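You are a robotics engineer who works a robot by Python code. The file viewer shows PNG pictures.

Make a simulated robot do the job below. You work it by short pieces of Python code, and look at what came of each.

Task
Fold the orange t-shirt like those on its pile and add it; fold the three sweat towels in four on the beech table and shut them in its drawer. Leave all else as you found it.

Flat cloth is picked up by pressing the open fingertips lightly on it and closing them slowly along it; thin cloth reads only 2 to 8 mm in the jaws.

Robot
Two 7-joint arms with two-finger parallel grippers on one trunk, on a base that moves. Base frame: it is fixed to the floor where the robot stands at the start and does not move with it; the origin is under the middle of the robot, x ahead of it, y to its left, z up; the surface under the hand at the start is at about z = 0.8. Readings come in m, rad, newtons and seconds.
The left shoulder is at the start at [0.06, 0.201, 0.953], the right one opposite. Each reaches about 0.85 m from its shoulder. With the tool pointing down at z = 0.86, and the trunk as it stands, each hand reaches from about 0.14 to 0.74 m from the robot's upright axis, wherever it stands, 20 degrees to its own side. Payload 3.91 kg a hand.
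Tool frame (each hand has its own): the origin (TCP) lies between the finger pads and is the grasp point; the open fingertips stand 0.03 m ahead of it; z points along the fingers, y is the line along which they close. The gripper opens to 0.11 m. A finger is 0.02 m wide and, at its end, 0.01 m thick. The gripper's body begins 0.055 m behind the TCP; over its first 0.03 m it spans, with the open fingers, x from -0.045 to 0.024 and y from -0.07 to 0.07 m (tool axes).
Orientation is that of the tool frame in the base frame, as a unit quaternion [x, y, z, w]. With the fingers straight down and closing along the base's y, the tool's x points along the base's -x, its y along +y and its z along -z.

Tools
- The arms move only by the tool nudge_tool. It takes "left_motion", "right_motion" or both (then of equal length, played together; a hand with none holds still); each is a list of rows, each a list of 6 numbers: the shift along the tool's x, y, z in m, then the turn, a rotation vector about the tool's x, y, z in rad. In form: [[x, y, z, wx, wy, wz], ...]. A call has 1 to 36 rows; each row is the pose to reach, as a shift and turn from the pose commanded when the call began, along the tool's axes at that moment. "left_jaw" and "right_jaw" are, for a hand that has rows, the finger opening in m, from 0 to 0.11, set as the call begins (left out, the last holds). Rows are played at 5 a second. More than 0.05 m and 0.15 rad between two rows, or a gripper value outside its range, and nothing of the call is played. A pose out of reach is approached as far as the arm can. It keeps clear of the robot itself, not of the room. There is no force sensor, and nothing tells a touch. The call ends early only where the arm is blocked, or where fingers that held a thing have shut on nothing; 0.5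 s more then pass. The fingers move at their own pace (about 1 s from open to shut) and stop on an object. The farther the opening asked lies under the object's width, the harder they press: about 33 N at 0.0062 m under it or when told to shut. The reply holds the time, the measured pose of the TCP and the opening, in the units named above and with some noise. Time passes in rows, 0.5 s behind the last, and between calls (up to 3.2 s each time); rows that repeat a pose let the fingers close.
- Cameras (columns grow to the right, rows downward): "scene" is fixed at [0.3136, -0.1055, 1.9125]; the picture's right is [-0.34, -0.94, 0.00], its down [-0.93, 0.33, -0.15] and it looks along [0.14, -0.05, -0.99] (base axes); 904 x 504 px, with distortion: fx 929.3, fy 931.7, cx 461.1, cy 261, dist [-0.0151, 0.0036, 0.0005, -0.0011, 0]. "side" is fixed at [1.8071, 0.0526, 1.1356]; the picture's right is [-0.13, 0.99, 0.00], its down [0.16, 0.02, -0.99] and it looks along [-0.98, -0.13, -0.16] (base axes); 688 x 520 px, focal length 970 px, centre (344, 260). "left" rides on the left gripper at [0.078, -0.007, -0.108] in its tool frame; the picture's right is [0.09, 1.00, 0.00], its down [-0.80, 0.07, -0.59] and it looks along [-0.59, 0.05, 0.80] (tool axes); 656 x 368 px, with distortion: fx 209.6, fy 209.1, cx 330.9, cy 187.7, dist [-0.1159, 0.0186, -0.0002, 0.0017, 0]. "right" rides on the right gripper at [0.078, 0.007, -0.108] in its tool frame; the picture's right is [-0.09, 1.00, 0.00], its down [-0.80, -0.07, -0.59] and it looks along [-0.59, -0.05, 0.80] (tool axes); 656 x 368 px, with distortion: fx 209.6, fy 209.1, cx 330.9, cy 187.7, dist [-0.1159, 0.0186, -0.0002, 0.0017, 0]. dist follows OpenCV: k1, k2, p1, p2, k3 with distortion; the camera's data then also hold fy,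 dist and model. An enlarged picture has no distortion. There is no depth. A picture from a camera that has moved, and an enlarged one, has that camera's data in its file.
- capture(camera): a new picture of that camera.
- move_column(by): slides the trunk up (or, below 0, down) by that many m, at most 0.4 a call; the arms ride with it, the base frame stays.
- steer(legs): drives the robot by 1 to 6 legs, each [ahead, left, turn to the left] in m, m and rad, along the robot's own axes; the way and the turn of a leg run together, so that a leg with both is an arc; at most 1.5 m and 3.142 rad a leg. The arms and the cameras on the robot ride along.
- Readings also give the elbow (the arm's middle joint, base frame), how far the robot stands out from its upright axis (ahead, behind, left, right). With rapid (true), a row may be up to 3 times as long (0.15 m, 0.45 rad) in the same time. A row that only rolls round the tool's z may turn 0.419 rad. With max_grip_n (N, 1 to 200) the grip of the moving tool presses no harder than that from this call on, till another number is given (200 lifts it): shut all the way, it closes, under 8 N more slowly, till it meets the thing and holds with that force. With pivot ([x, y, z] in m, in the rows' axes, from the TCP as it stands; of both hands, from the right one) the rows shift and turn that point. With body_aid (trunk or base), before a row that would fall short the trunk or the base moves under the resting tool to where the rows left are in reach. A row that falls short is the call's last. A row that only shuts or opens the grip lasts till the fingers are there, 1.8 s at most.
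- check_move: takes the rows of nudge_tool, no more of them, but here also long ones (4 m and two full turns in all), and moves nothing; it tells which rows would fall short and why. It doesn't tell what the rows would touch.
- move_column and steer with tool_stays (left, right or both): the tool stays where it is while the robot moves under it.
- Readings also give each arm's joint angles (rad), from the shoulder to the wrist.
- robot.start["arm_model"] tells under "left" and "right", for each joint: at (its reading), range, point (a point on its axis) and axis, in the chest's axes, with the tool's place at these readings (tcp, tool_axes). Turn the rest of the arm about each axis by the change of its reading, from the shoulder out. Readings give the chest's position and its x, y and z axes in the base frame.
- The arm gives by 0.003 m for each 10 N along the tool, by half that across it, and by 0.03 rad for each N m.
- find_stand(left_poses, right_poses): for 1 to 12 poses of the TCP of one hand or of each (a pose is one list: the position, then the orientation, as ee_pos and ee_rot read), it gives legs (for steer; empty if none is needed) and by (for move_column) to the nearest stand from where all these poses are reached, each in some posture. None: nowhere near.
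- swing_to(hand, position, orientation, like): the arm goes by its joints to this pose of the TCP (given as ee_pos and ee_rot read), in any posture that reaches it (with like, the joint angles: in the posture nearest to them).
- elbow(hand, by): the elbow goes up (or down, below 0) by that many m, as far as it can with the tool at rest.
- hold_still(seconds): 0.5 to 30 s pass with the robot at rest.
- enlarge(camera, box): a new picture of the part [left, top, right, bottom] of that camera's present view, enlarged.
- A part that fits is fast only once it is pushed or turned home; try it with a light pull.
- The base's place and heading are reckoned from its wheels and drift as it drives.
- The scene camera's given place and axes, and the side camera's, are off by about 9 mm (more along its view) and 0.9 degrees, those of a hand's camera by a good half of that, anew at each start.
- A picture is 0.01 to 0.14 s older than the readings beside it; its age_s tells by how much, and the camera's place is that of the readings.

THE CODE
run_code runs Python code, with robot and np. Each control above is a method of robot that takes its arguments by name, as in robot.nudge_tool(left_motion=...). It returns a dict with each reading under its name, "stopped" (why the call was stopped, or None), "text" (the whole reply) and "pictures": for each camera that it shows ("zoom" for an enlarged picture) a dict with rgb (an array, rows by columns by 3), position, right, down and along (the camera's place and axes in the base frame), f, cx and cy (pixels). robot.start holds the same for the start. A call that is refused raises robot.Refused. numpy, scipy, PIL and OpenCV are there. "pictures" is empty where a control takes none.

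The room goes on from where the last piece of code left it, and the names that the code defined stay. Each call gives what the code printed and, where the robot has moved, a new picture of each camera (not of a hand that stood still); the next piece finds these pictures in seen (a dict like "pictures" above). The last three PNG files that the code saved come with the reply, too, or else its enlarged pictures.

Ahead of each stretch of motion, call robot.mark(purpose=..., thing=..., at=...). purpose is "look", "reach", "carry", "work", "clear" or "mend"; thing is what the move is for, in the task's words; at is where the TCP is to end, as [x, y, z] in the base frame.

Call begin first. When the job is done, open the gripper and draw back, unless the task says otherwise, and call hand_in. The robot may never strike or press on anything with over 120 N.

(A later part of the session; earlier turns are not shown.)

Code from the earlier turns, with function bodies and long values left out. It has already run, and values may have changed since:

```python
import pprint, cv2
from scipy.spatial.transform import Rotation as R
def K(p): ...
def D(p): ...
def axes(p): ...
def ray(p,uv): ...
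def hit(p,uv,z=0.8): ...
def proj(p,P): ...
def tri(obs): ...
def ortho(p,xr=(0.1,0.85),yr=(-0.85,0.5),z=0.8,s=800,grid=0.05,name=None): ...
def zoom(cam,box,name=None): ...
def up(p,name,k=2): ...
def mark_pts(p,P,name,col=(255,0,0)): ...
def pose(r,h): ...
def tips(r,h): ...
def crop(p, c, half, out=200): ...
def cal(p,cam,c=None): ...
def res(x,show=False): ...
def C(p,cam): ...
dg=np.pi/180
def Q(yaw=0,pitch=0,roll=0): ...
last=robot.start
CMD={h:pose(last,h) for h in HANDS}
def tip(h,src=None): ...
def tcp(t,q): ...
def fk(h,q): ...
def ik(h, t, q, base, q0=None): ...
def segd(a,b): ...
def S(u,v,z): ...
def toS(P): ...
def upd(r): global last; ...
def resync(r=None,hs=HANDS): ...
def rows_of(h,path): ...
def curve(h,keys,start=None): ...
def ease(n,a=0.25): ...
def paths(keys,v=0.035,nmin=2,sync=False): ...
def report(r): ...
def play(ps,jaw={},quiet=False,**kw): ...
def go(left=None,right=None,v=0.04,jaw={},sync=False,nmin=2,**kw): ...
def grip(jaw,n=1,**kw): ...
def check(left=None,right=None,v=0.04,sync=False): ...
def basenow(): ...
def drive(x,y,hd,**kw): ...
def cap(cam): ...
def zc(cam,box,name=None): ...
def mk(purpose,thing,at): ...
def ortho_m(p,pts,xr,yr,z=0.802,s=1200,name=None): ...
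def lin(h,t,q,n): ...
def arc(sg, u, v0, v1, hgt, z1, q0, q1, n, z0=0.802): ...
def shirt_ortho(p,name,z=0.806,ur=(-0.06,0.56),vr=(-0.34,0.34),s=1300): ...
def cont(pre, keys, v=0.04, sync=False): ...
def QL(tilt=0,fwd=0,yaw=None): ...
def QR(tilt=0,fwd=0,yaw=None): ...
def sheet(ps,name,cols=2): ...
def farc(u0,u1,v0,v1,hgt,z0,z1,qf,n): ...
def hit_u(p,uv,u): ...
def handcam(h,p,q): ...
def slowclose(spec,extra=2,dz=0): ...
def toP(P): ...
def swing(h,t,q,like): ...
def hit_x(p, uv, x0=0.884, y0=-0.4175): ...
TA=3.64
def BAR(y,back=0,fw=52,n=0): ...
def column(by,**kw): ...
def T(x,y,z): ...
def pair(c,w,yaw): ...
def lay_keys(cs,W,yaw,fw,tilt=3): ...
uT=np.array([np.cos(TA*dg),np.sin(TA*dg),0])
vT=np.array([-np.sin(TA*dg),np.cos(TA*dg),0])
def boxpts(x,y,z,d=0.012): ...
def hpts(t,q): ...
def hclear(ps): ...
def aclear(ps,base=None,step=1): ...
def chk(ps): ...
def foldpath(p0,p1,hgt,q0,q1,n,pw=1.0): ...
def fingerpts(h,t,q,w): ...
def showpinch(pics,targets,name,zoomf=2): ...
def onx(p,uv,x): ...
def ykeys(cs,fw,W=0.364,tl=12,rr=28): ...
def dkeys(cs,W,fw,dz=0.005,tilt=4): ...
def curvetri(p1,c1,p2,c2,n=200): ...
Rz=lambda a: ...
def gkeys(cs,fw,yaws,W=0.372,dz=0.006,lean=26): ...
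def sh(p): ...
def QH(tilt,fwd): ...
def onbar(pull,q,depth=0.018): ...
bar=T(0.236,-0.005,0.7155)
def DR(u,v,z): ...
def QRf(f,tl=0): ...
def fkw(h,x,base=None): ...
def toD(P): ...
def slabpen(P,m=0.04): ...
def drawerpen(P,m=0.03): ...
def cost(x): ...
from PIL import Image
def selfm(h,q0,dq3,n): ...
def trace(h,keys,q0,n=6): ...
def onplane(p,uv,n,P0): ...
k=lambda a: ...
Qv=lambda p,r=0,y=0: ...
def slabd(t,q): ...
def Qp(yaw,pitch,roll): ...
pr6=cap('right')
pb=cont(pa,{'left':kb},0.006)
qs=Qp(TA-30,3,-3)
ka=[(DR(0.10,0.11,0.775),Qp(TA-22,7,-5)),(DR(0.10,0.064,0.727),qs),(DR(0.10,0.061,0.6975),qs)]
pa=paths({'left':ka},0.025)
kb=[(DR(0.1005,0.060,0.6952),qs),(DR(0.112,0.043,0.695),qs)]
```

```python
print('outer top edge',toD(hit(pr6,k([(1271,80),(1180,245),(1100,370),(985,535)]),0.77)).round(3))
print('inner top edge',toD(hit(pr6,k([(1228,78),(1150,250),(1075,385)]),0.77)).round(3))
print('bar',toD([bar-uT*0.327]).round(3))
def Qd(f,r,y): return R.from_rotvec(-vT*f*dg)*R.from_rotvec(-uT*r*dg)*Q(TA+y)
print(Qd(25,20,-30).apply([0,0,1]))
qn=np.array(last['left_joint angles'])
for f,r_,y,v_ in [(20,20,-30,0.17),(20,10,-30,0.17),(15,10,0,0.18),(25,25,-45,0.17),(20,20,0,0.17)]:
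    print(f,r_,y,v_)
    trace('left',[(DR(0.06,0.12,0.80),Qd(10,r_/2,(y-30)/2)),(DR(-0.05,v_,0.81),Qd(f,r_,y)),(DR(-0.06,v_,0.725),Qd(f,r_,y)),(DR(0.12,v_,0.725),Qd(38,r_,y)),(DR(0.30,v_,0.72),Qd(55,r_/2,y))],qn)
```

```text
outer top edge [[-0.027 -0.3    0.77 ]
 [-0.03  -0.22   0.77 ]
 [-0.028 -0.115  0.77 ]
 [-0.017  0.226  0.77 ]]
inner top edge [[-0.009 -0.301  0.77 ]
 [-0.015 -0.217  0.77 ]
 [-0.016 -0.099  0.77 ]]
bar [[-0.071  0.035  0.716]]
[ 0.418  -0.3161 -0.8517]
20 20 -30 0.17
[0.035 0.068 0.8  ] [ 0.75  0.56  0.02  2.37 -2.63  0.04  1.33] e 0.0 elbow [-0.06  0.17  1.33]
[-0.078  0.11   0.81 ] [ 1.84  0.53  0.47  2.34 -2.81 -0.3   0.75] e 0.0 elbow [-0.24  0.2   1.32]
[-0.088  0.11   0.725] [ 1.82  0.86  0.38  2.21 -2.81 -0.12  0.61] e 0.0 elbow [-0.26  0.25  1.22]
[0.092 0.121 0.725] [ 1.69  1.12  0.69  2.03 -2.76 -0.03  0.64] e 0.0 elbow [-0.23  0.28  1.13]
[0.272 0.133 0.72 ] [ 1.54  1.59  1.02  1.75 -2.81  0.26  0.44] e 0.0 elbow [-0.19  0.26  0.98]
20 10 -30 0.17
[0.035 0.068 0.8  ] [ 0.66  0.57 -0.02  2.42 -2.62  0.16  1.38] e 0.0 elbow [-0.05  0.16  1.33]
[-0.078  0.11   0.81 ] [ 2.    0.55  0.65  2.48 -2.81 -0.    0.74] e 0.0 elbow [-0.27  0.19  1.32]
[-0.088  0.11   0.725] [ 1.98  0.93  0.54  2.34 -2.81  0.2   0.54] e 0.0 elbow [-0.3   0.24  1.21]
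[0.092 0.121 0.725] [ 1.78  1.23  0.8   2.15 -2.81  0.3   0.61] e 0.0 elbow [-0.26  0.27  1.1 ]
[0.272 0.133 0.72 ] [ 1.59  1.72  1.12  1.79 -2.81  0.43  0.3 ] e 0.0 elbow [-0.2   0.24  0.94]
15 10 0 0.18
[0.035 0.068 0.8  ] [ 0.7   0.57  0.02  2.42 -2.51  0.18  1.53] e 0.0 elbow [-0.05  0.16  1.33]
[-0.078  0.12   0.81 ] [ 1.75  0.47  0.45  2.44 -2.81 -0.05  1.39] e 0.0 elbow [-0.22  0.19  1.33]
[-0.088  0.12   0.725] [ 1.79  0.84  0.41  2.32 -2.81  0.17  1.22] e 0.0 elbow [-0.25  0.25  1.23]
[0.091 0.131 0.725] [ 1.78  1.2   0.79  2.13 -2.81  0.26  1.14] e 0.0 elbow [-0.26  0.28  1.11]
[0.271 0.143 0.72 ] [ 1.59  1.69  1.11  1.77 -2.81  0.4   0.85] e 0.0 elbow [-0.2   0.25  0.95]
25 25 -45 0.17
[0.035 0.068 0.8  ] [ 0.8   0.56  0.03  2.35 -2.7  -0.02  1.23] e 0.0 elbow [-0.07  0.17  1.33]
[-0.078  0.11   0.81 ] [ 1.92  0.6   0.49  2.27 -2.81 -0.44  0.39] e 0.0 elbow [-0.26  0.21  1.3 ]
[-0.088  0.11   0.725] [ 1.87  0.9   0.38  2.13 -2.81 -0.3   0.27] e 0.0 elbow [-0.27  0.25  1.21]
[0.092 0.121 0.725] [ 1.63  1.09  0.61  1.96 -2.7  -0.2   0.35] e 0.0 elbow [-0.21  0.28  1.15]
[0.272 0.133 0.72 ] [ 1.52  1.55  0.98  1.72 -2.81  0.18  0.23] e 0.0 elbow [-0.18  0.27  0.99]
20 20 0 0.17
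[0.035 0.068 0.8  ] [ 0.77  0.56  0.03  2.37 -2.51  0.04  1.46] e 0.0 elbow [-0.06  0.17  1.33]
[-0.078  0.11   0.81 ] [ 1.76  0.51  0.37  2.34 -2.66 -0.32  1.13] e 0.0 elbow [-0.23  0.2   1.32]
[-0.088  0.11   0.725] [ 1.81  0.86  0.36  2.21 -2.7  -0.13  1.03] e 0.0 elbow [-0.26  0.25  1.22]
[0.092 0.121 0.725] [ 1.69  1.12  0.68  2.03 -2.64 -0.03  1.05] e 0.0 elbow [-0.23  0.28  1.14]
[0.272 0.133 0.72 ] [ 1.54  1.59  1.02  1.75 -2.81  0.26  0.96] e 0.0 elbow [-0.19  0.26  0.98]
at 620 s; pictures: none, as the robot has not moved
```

```python
print('plate',hit(pr6,k([(1135,465)]),0.0).round(2),hit(pr6,k([(1135,465)]),0.4).round(2))
pd7=cap('side');print('chair edge at x=-0.3/-0.6',onx(pd7,(636,250),-0.3).round(2),onx(pd7,(636,250),-0.6).round(2),onx(pd7,(648,160),-0.3).round(2))
UF=-0.029;VP=0.17;ZP=0.725
def pushpose(uface,f,r_,y,z=ZP):
    # tip pose whose leading corner just meets the plane u=uface
    q=Qd(f,r_,y);c=q.apply([[sx*0.009,sy*0.009,0] for sx in(-1,1) for sy in(-1,1)])@uT
    return (DR(uface-c.max(),VP,z),q)
k0=[(DR(0.117,0.036,0.696),qs),(DR(0.116,0.04,0.72),qs)]
k1=[(DR(0.075,0.11,0.795),Qd(10,12,-20)),(DR(-0.02,0.16,0.815),Qd(18,24,-8)),(DR(-0.068,VP,0.785),Qd(22,28,0)),pushpose(UF-0.028,24,28,0)]
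k2=[pushpose(UF,25,28,0),pushpose(UF+0.16,40,26,0),pushpose(UF+0.315,55,20,0,0.72)]
p0=paths({'left':k0},0.012);p1=cont(p0,{'left':k1},0.035);p2=cont(p1,{'left':k2},0.028)
print(len(p0['left']),len(p1['left']),len(p2['left']));chk(p1);chk(p2)
qq=qn.copy()
for i,(t,q) in enumerate(p2['left']):
    qq,e,P=ik('left',t,q,basenow(),qq)
    H=toD(hpts(t,q));pan=np.linalg.norm(np.maximum(0,np.c_[np.maximum(UF-H[:,0],H[:,0]),H[:,2]-0.77]),axis=1).min()
    tab=np.linalg.norm(np.maximum(0,np.c_[0.285-H[:,0],np.maximum(0.77-H[:,2],H[:,2]-0.80)]),axis=1).min()
    if i%2==0 or i==len(p2['left'])-1: print(i,toD([t]).round(3),qq.round(2),round(e,3),'slab %.3f panel %.3f table %.3f'%(slabd(t,q),pan,tab),P[3].round(2))
```

```text
plate [[-1.29  1.66  0.  ]] [[-0.7   0.79  0.4 ]]
chair edge at x=-0.3/-0.6 [-0.3   0.4   0.81] [-0.6   0.45  0.76] [-0.3   0.42  1.  ]
4 19 34
19 rows every row is in reach
34 rows every row is in reach
0 [[0.116 0.037 0.696]] [ 0.21  1.07 -0.14  2.1  -2.27  0.18  1.47] 0.0 slab 0.040 panel 0.048 table 0.096 [0.1  0.08 1.23]
2 [[0.117 0.038 0.711]] [ 0.16  1.03 -0.18  2.12 -2.24  0.14  1.47] 0.0 slab 0.038 panel 0.063 table 0.096 [0.1  0.07 1.25]
4 [[0.115 0.047 0.729]] [ 0.17  0.95 -0.2   2.16 -2.25  0.11  1.46] 0.0 slab 0.042 panel 0.073 table 0.101 [0.09 0.07 1.27]
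6 [[0.105 0.072 0.759]] [ 0.33  0.8  -0.15  2.24 -2.32  0.08  1.42] 0.0 slab 0.056 panel 0.079 table 0.123 [0.04 0.11 1.3 ]
8 [[0.081 0.104 0.791]] [ 0.64  0.62 -0.02  2.32 -2.42  0.02  1.36] 0.0 slab 0.038 panel 0.063 table 0.167 [-0.03  0.16  1.32]
10 [[0.042 0.134 0.807]] [ 1.03  0.52  0.11  2.34 -2.47 -0.15  1.21] 0.0 slab 0.051 panel 0.046 table 0.214 [-0.11  0.19  1.33]
12 [[-0.011  0.157  0.815]] [ 1.33  0.49  0.1   2.31 -2.49 -0.39  1.02] 0.0 slab 0.075 panel 0.030 table 0.272 [-0.16  0.2   1.33]
14 [[-0.064  0.169  0.793]] [ 1.54  0.59  0.05  2.23 -2.5  -0.54  0.88] 0.0 slab 0.099 panel 0.023 table 0.326 [-0.19  0.22  1.3 ]
16 [[-0.068  0.17   0.754]] [ 1.61  0.75  0.09  2.15 -2.47 -0.49  0.8 ] 0.0 slab 0.102 panel 0.023 table 0.328 [-0.21  0.25  1.25]
18 [[-0.067  0.17   0.725]] [ 1.65  0.86  0.12  2.09 -2.45 -0.45  0.75] 0.0 slab 0.106 panel 0.018 table 0.328 [-0.22  0.26  1.22]
20 [[-0.041  0.17   0.725]] [ 1.6   0.87  0.15  2.09 -2.42 -0.44  0.78] 0.0 slab 0.106 panel 0.000 table 0.303 [-0.21  0.26  1.22]
22 [[0.007 0.17  0.725]] [ 1.58  0.91  0.25  2.06 -2.36 -0.4   0.77] 0.0 slab 0.106 panel 0.000 table 0.260 [-0.2   0.27  1.21]
24 [[0.063 0.17  0.725]] [ 1.56  0.97  0.37  2.01 -2.3  -0.36  0.75] 0.0 slab 0.115 panel 0.003 table 0.210 [-0.2   0.27  1.19]
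26 [[0.12  0.17  0.725]] [ 1.54  1.05  0.47  1.94 -2.26 -0.31  0.72] 0.0 slab 0.128 panel 0.000 table 0.156 [-0.19  0.28  1.16]
28 [[0.176 0.17  0.724]] [ 1.54  1.16  0.62  1.87 -2.22 -0.22  0.66] 0.0 slab 0.145 panel 0.000 table 0.104 [-0.19  0.28  1.12]
30 [[0.232 0.17  0.722]] [ 1.52  1.3   0.75  1.78 -2.21 -0.13  0.59] 0.0 slab 0.175 panel 0.041 table 0.061 [-0.18  0.28  1.08]
32 [[0.268 0.17  0.72 ]] [ 1.5   1.39  0.82  1.7  -2.23 -0.09  0.55] 0.0 slab 0.184 panel 0.069 table 0.035 [-0.17  0.28  1.04]
33 [[0.278 0.17  0.72 ]] [ 1.49  1.42  0.84  1.68 -2.23 -0.08  0.54] 0.0 slab 0.185 panel 0.071 table 0.027 [-0.17  0.28  1.04]
at 620 s; pictures: scene, side
```

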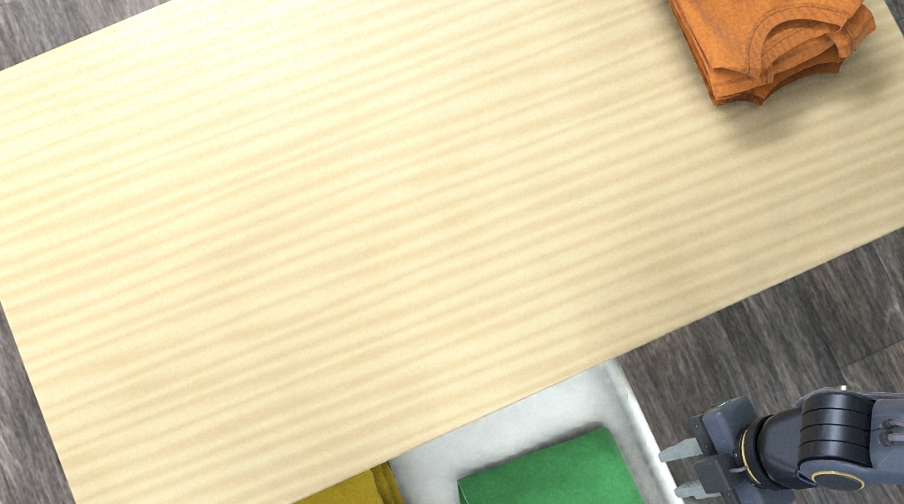

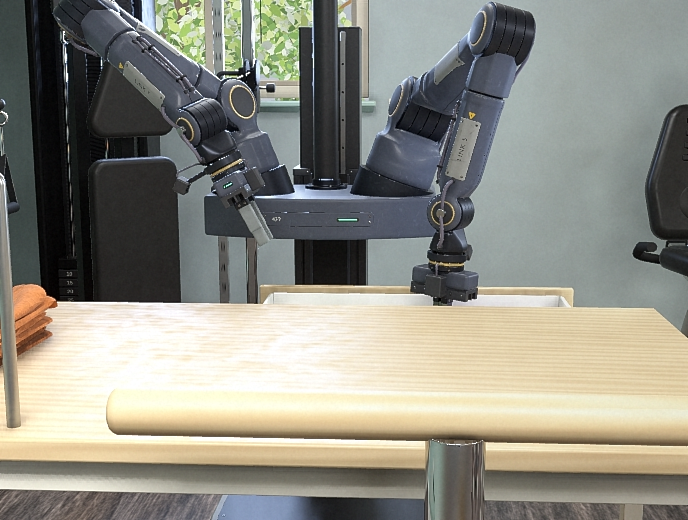

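```python
mk('reach','drawer',tcp(*k1[-1]))
r=play(p1);print(r['left_elbow'])
zr1=zc('right',[320,140,400,205],'b.png');zr3=zc('right',[250,30,450,230],'c.png')
pl8=cap('left');mark_pts(pl8,[DR(UF,v_,0.77) for v_ in(0.0,0.1,0.2,0.295)]+[DR(UF,VP,ZP),bar-uT*0.327],'a.png')
```

```text
left tip [-0.0946  0.1095  0.7248] err mm [ 0.   0.1 -0.2] rot err 0.003 jaw 0.0 q [1.644, 0.859, 0.096, 2.093, -2.431, -0.468, 0.721]
  right tip [ 0.145  -0.306   0.8795] err mm [ 0.8  0.4 -0.5] rot err 0.004 jaw 0.0297 q [0.564, 0.799, 0.75, 2.164, -0.878, 0.497, -0.752]
  t 624.1 base [-0.2259, -0.2574, 0.057] chest z 1.1023 stopped None
[-0.211, 0.261, 1.222]
at 624 s; pictures: scene, left, side, b.png, c.png, a.png
```

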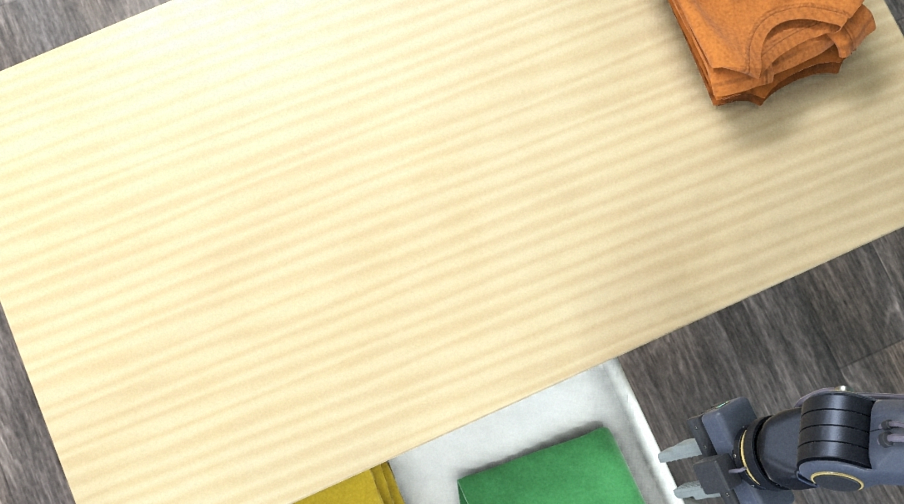

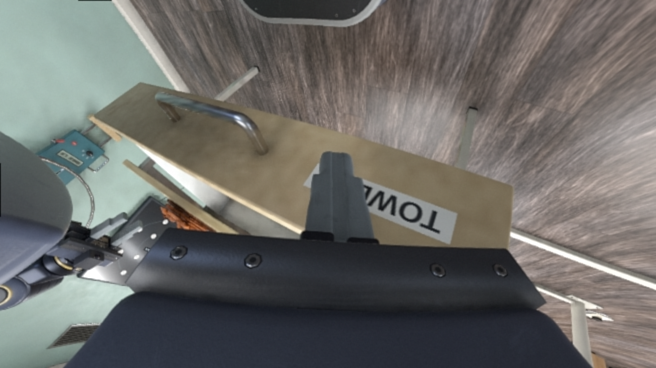

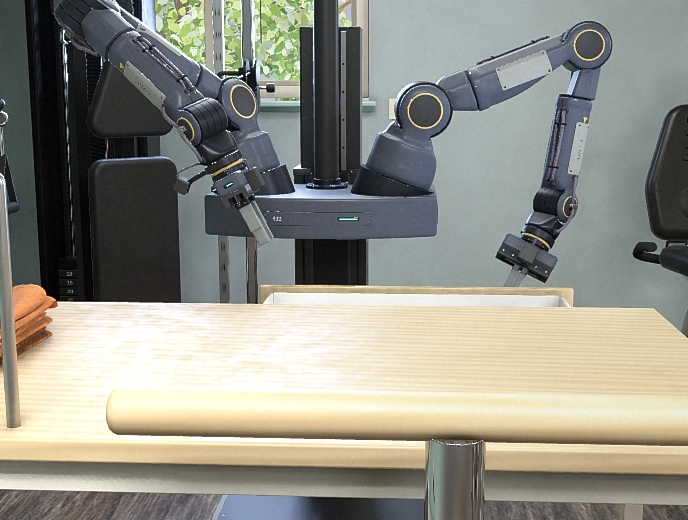

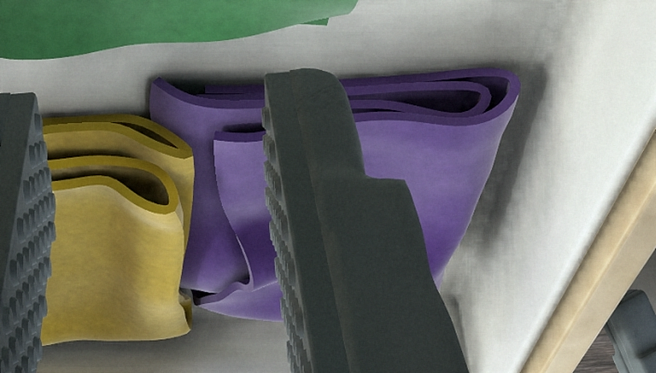

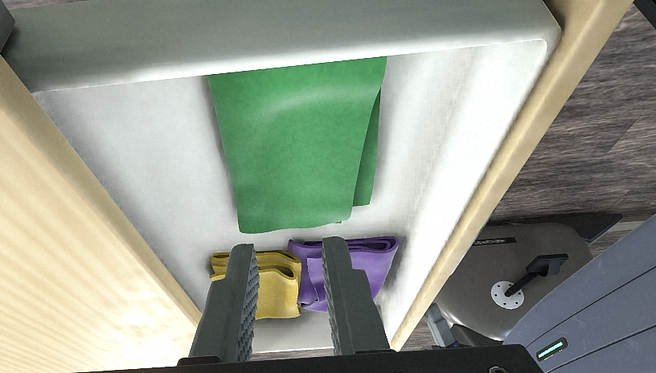

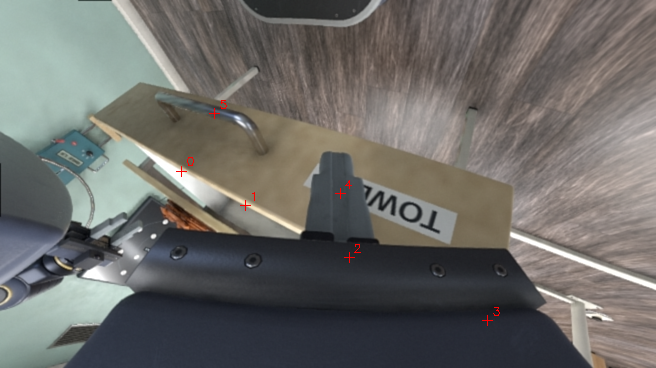

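```python
pa=paths({'left':[pushpose(UF,25,28,0)]},0.013)
pb=cont(pa,{'left':[pushpose(UF+0.16,40,26,0),pushpose(UF+0.315,55,20,0,0.72)]},0.026);chk(pb)
mk('work','drawer',tcp(*pushpose(UF+0.327,55,20,0,0.72)))
r=play(pb);print(r['left_elbow'])
pr9=cap('right');Image.fromarray(pr9['rgb']).resize((1312,736),Image.LANCZOS).save('b.png')
pl9=cap('left');Image.fromarray(pl9['rgb']).resize((1312,736),Image.LANCZOS).save('a.png')
```

```text
18 rows every row is in reach
  left tip [0.249  0.1314 0.721 ] err mm [-0.9  0.2  1. ] rot err 0.007 jaw 0.0 q [1.494, 1.395, 0.822, 1.698, -2.126, -0.105, 0.447]
  right tip [ 0.1451 -0.3063  0.8793] err mm [ 0.9  0.1 -0.7] rot err 0.004 jaw 0.0297 q [0.565, 0.798, 0.752, 2.164, -0.876, 0.499, -0.752]
  t 628.2 base [-0.2259, -0.2575, 0.057] chest z 1.1015 stopped None
[-0.167, 0.28, 1.044]
at 628 s; pictures: scene, left, side, b.png, a.png
```

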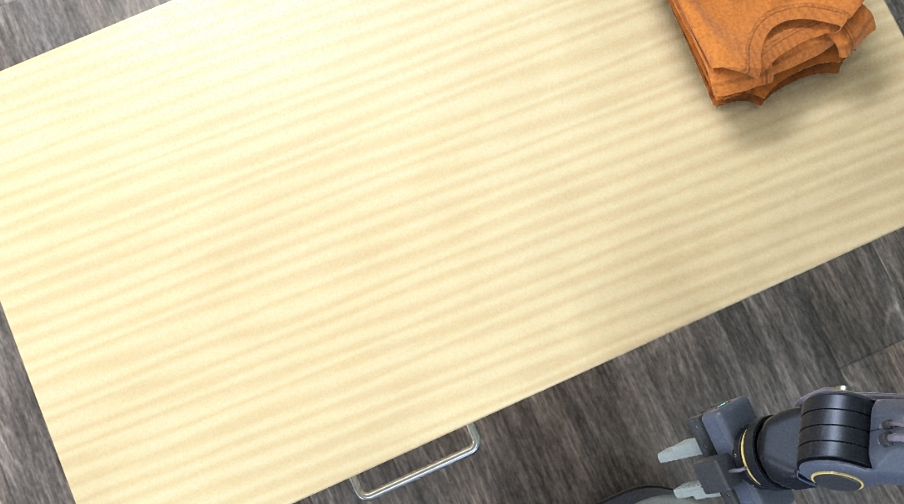

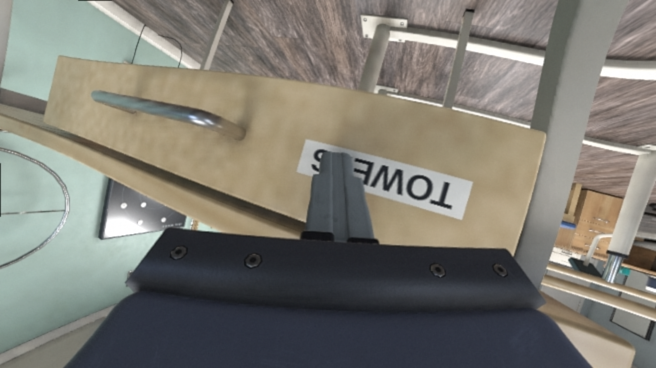

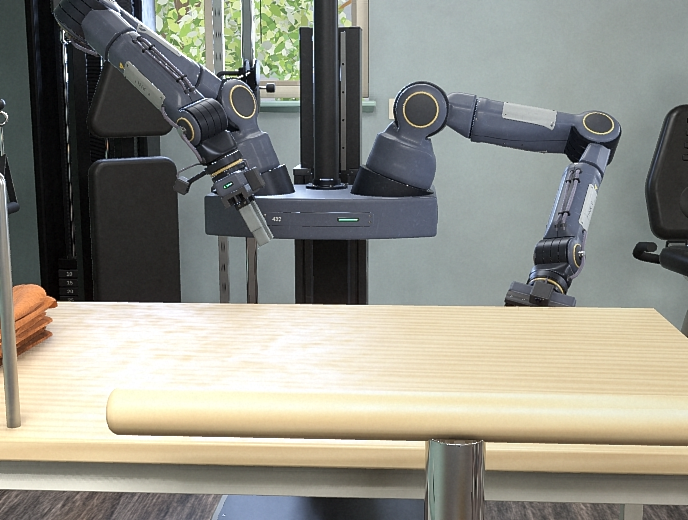

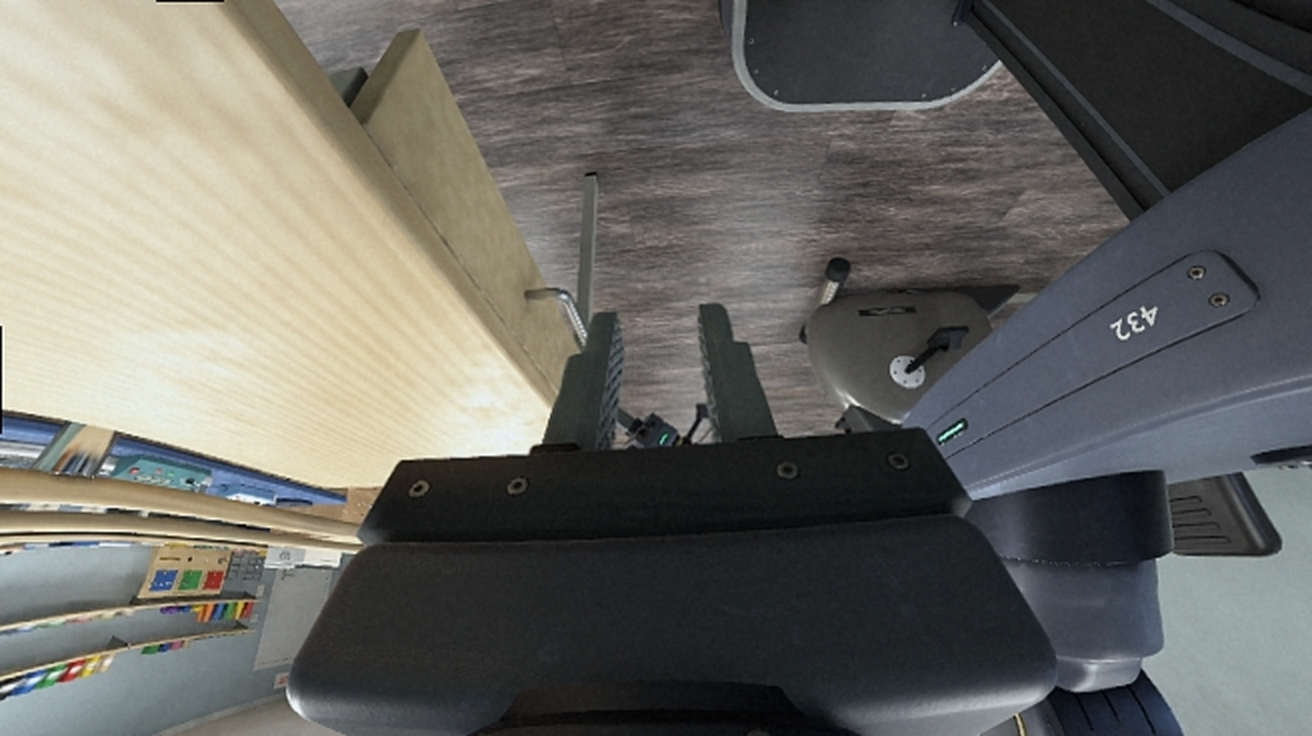

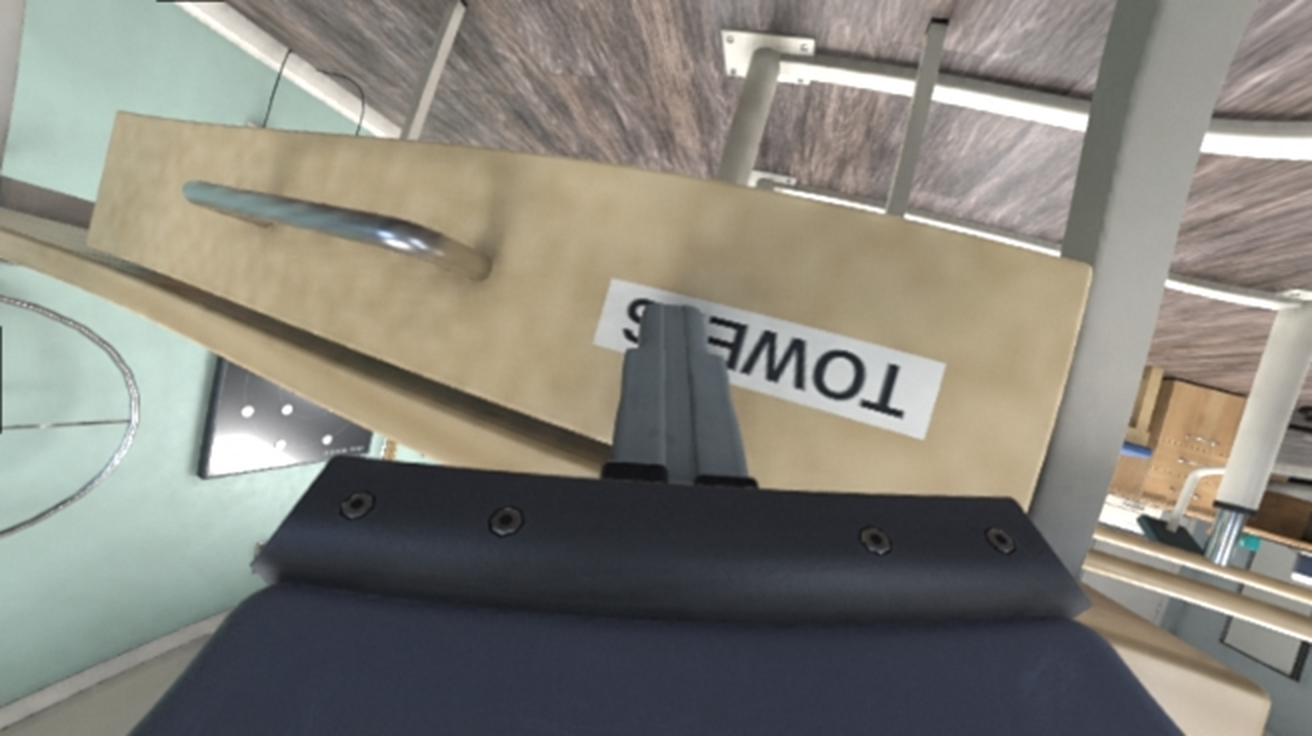

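```python
s0=robot.start['pictures']['scene']['rgb'];s1=cap('scene')['rgb']
cr=lambda im:cv2.resize(np.ascontiguousarray(im[400:504,320:520]),None,fx=5,fy=5,interpolation=cv2.INTER_CUBIC)
Image.fromarray(np.vstack([cr(s0),cr(s1)])).save('a.png')
pS=sh(cap('scene'));print('bar now',toD(hit(pS,[(420,473)],0.7155)).round(4),'bar shut',toD([bar]).round(4))
```

```text
bar now [[0.2512 0.0006 0.7155]] bar shut [[0.2557 0.0348 0.7155]]
at 628 s; pictures: a.png
```

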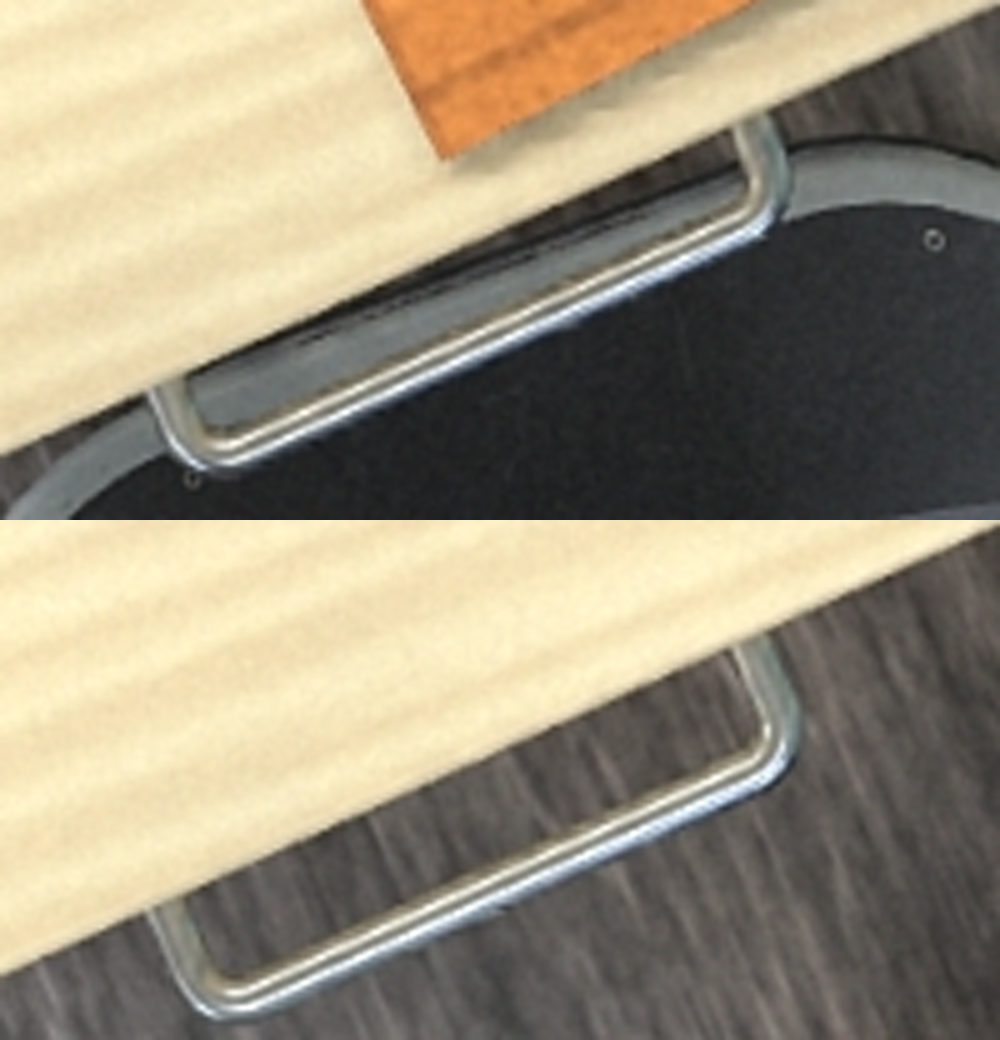

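```python
t0=tip('left');q0=CMD['left'][1]
mk('work','drawer',tcp(t0+uT*0.0115,q0))
r=go(left=[(t0+uT*0.0115,q0)],v=0.005)
s1=cap('scene')['rgb'];Image.fromarray(np.vstack([cr(s0),cr(s1)])).save('a.png')
```

```text
left tip [0.2563 0.1319 0.721 ] err mm [-4.9 -0.   1.1] rot err 0.009 jaw 0.0 q [1.463, 1.391, 0.813, 1.677, -2.112, -0.108, 0.459]
  right tip [ 0.1443 -0.3061  0.8797] err mm [-0.   0.2 -0.3] rot err 0.004 jaw 0.0297 q [0.565, 0.798, 0.752, 2.164, -0.876, 0.499, -0.752]
  t 629.1 base [-0.2261, -0.2575, 0.057] chest z 1.1016 stopped None
at 629 s; pictures: scene, left, side, a.png
```

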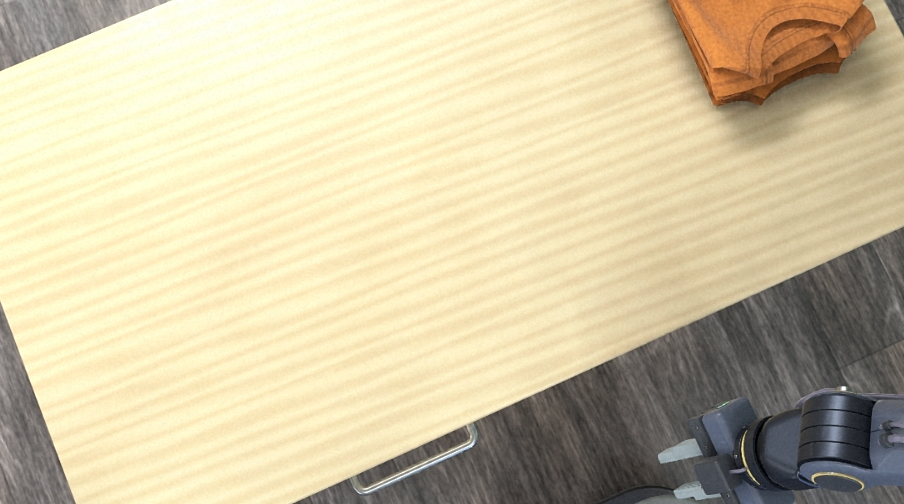

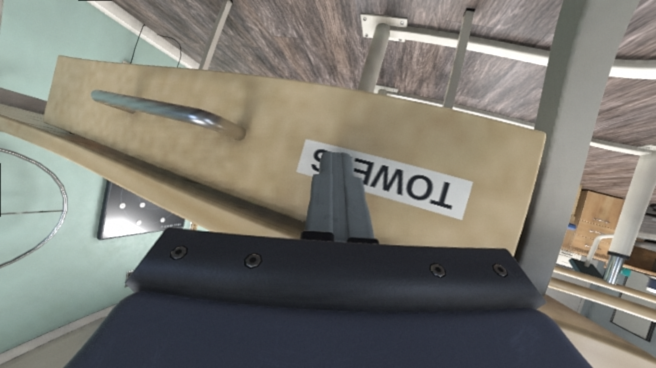

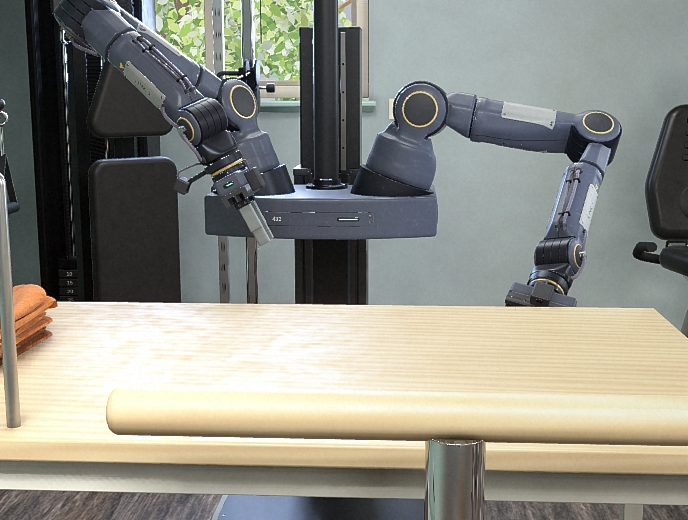

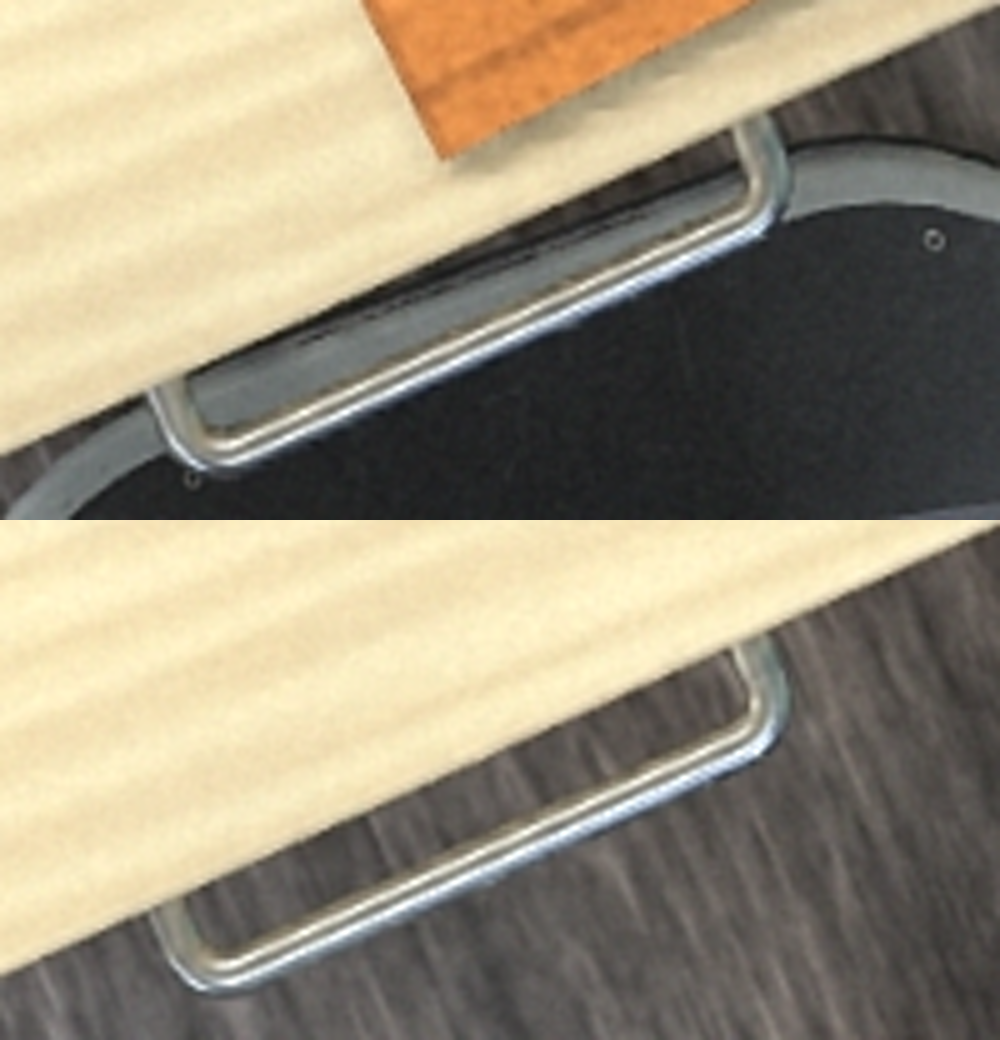

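```python
t0=tip('left');q0=CMD['left'][1]
kE=[(t0-uT*0.06+[0,0,0.012],q0),(DR(0.15,0.19,0.80),Qd(40,20,0)),(DR(0.12,0.20,0.88),Qd(28,18,0))]
p_=paths({'left':kE},0.035);chk(p_)
mk('clear','drawer',tcp(*kE[-1]))
play({'left':p_['left'][:3]},quiet=True)
r=play({'left':p_['left'][3:],'right':[(tip('right'),CMD['right'][1])]},{'left':0.08,'right':0.08})
s1=cap('scene')['rgb'];Image.fromarray(np.vstack([cr(s0),cr(s1)])).save('a.png')
zP=zc('side',[0,260,120,380],'b.png');zQ=zc('scene',[640,0,904,140],'c.png')
```

```text
10 rows every row is in reach
  left tip [0.09   0.1523 0.8807] err mm [-0.   1.2  0.7] rot err 0.005 jaw 0.0794 q [1.161, 0.361, 0.206, 2.142, -2.426, -0.483, 1.398]
  right tip [ 0.1448 -0.306   0.8796] err mm [ 0.6  0.2 -0.4] rot err 0.001 jaw 0.0799 q [0.569, 0.798, 0.754, 2.166, -0.874, 0.496, -0.756]
  t 631.9 base [-0.2259, -0.2575, 0.057] chest z 1.1019 stopped None
at 632 s; pictures: scene, right, left, side, a.png, b.png, c.png
```

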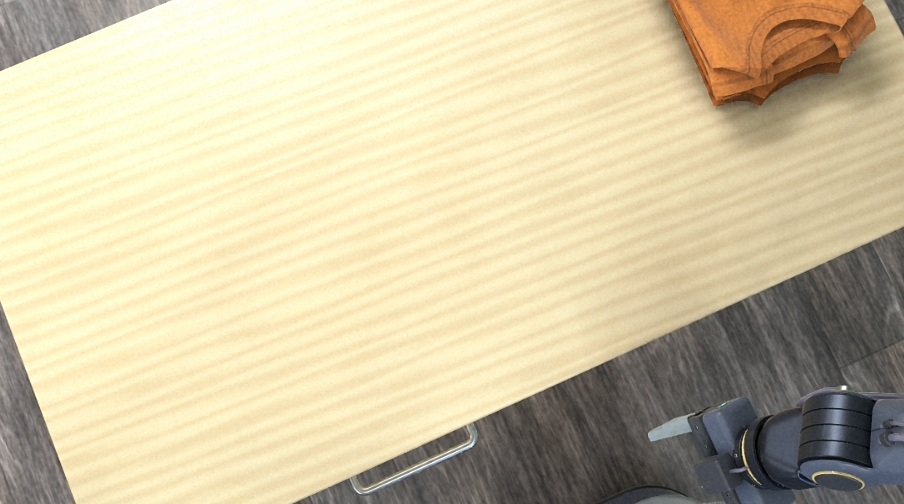

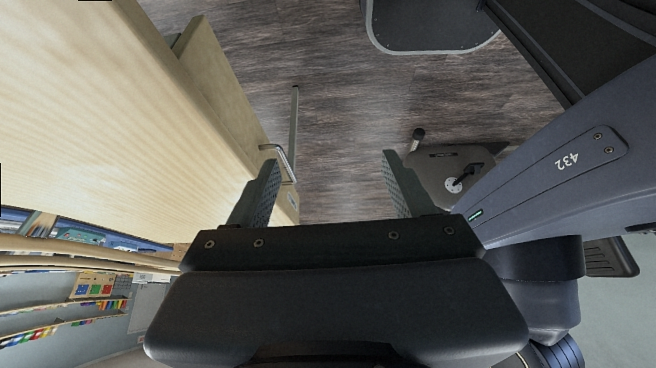

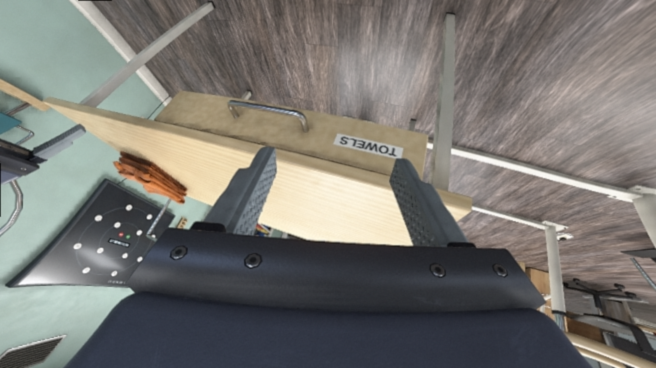

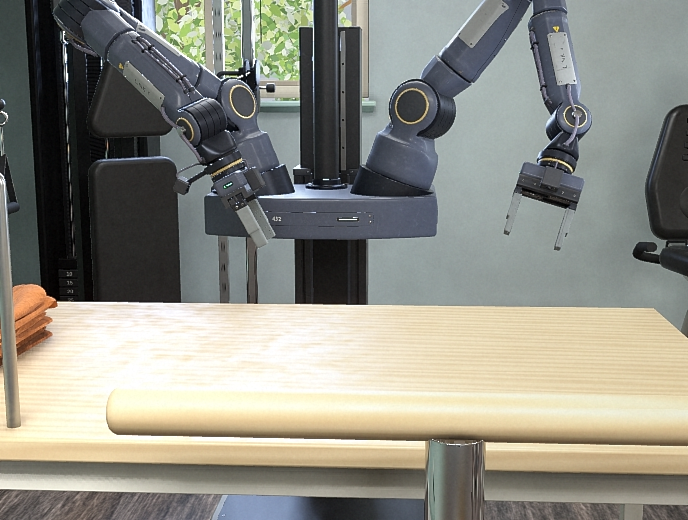

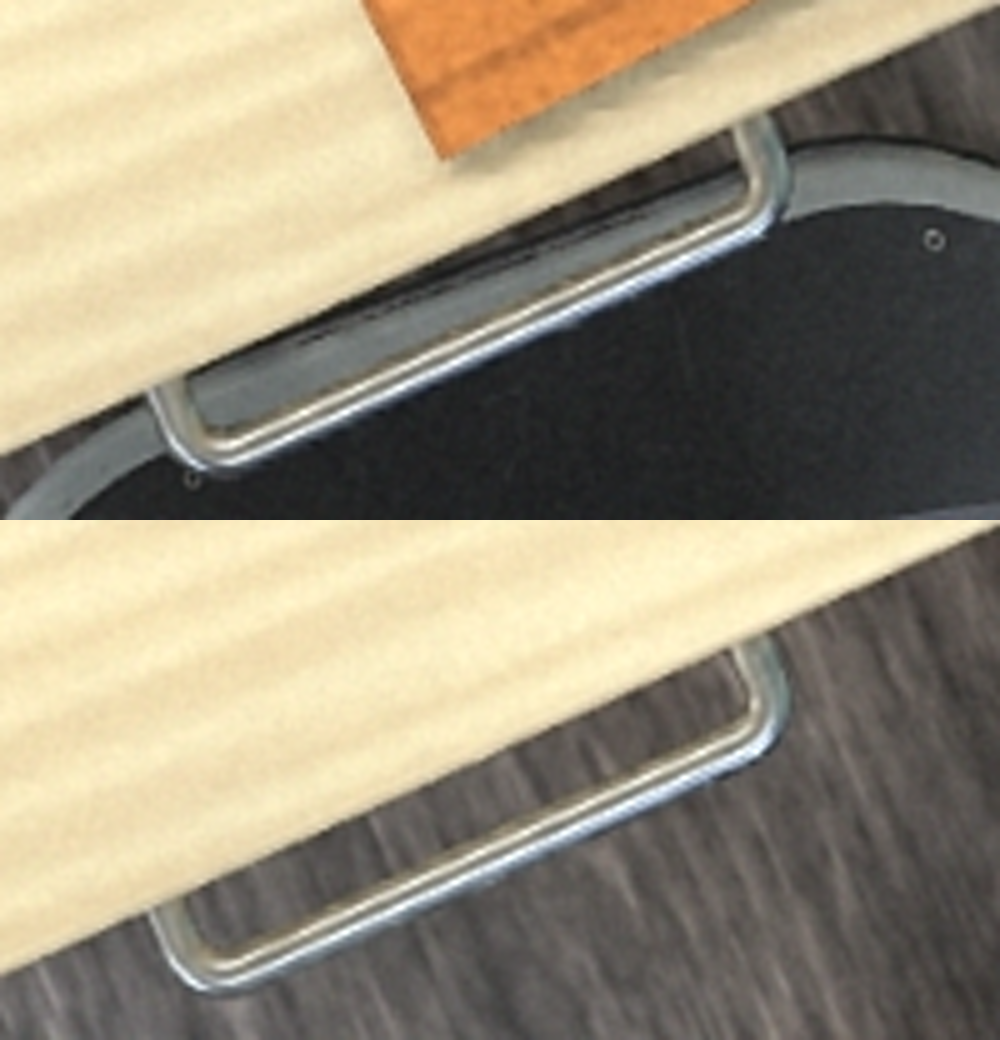

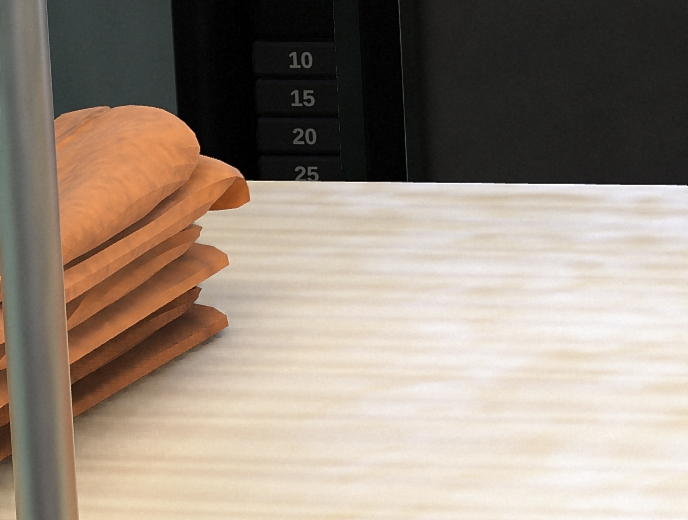

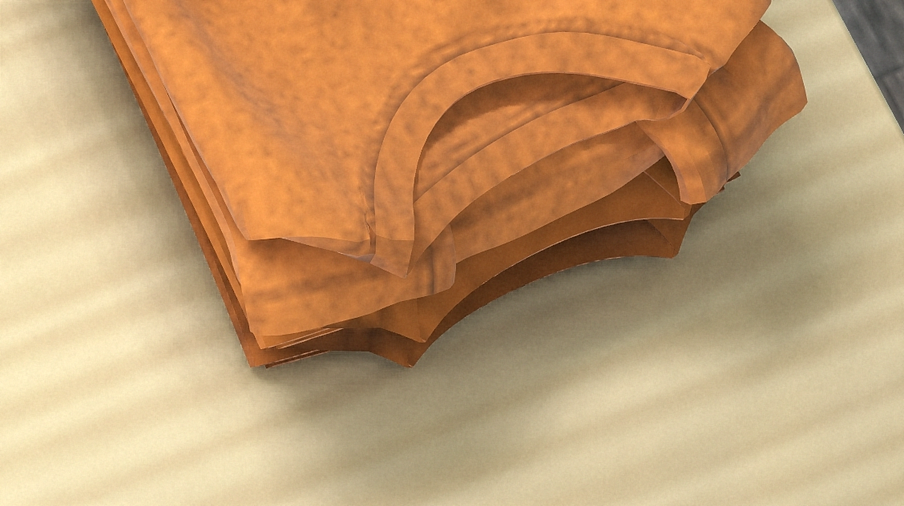

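Request:
hand_in()

```text
Handed in.
```

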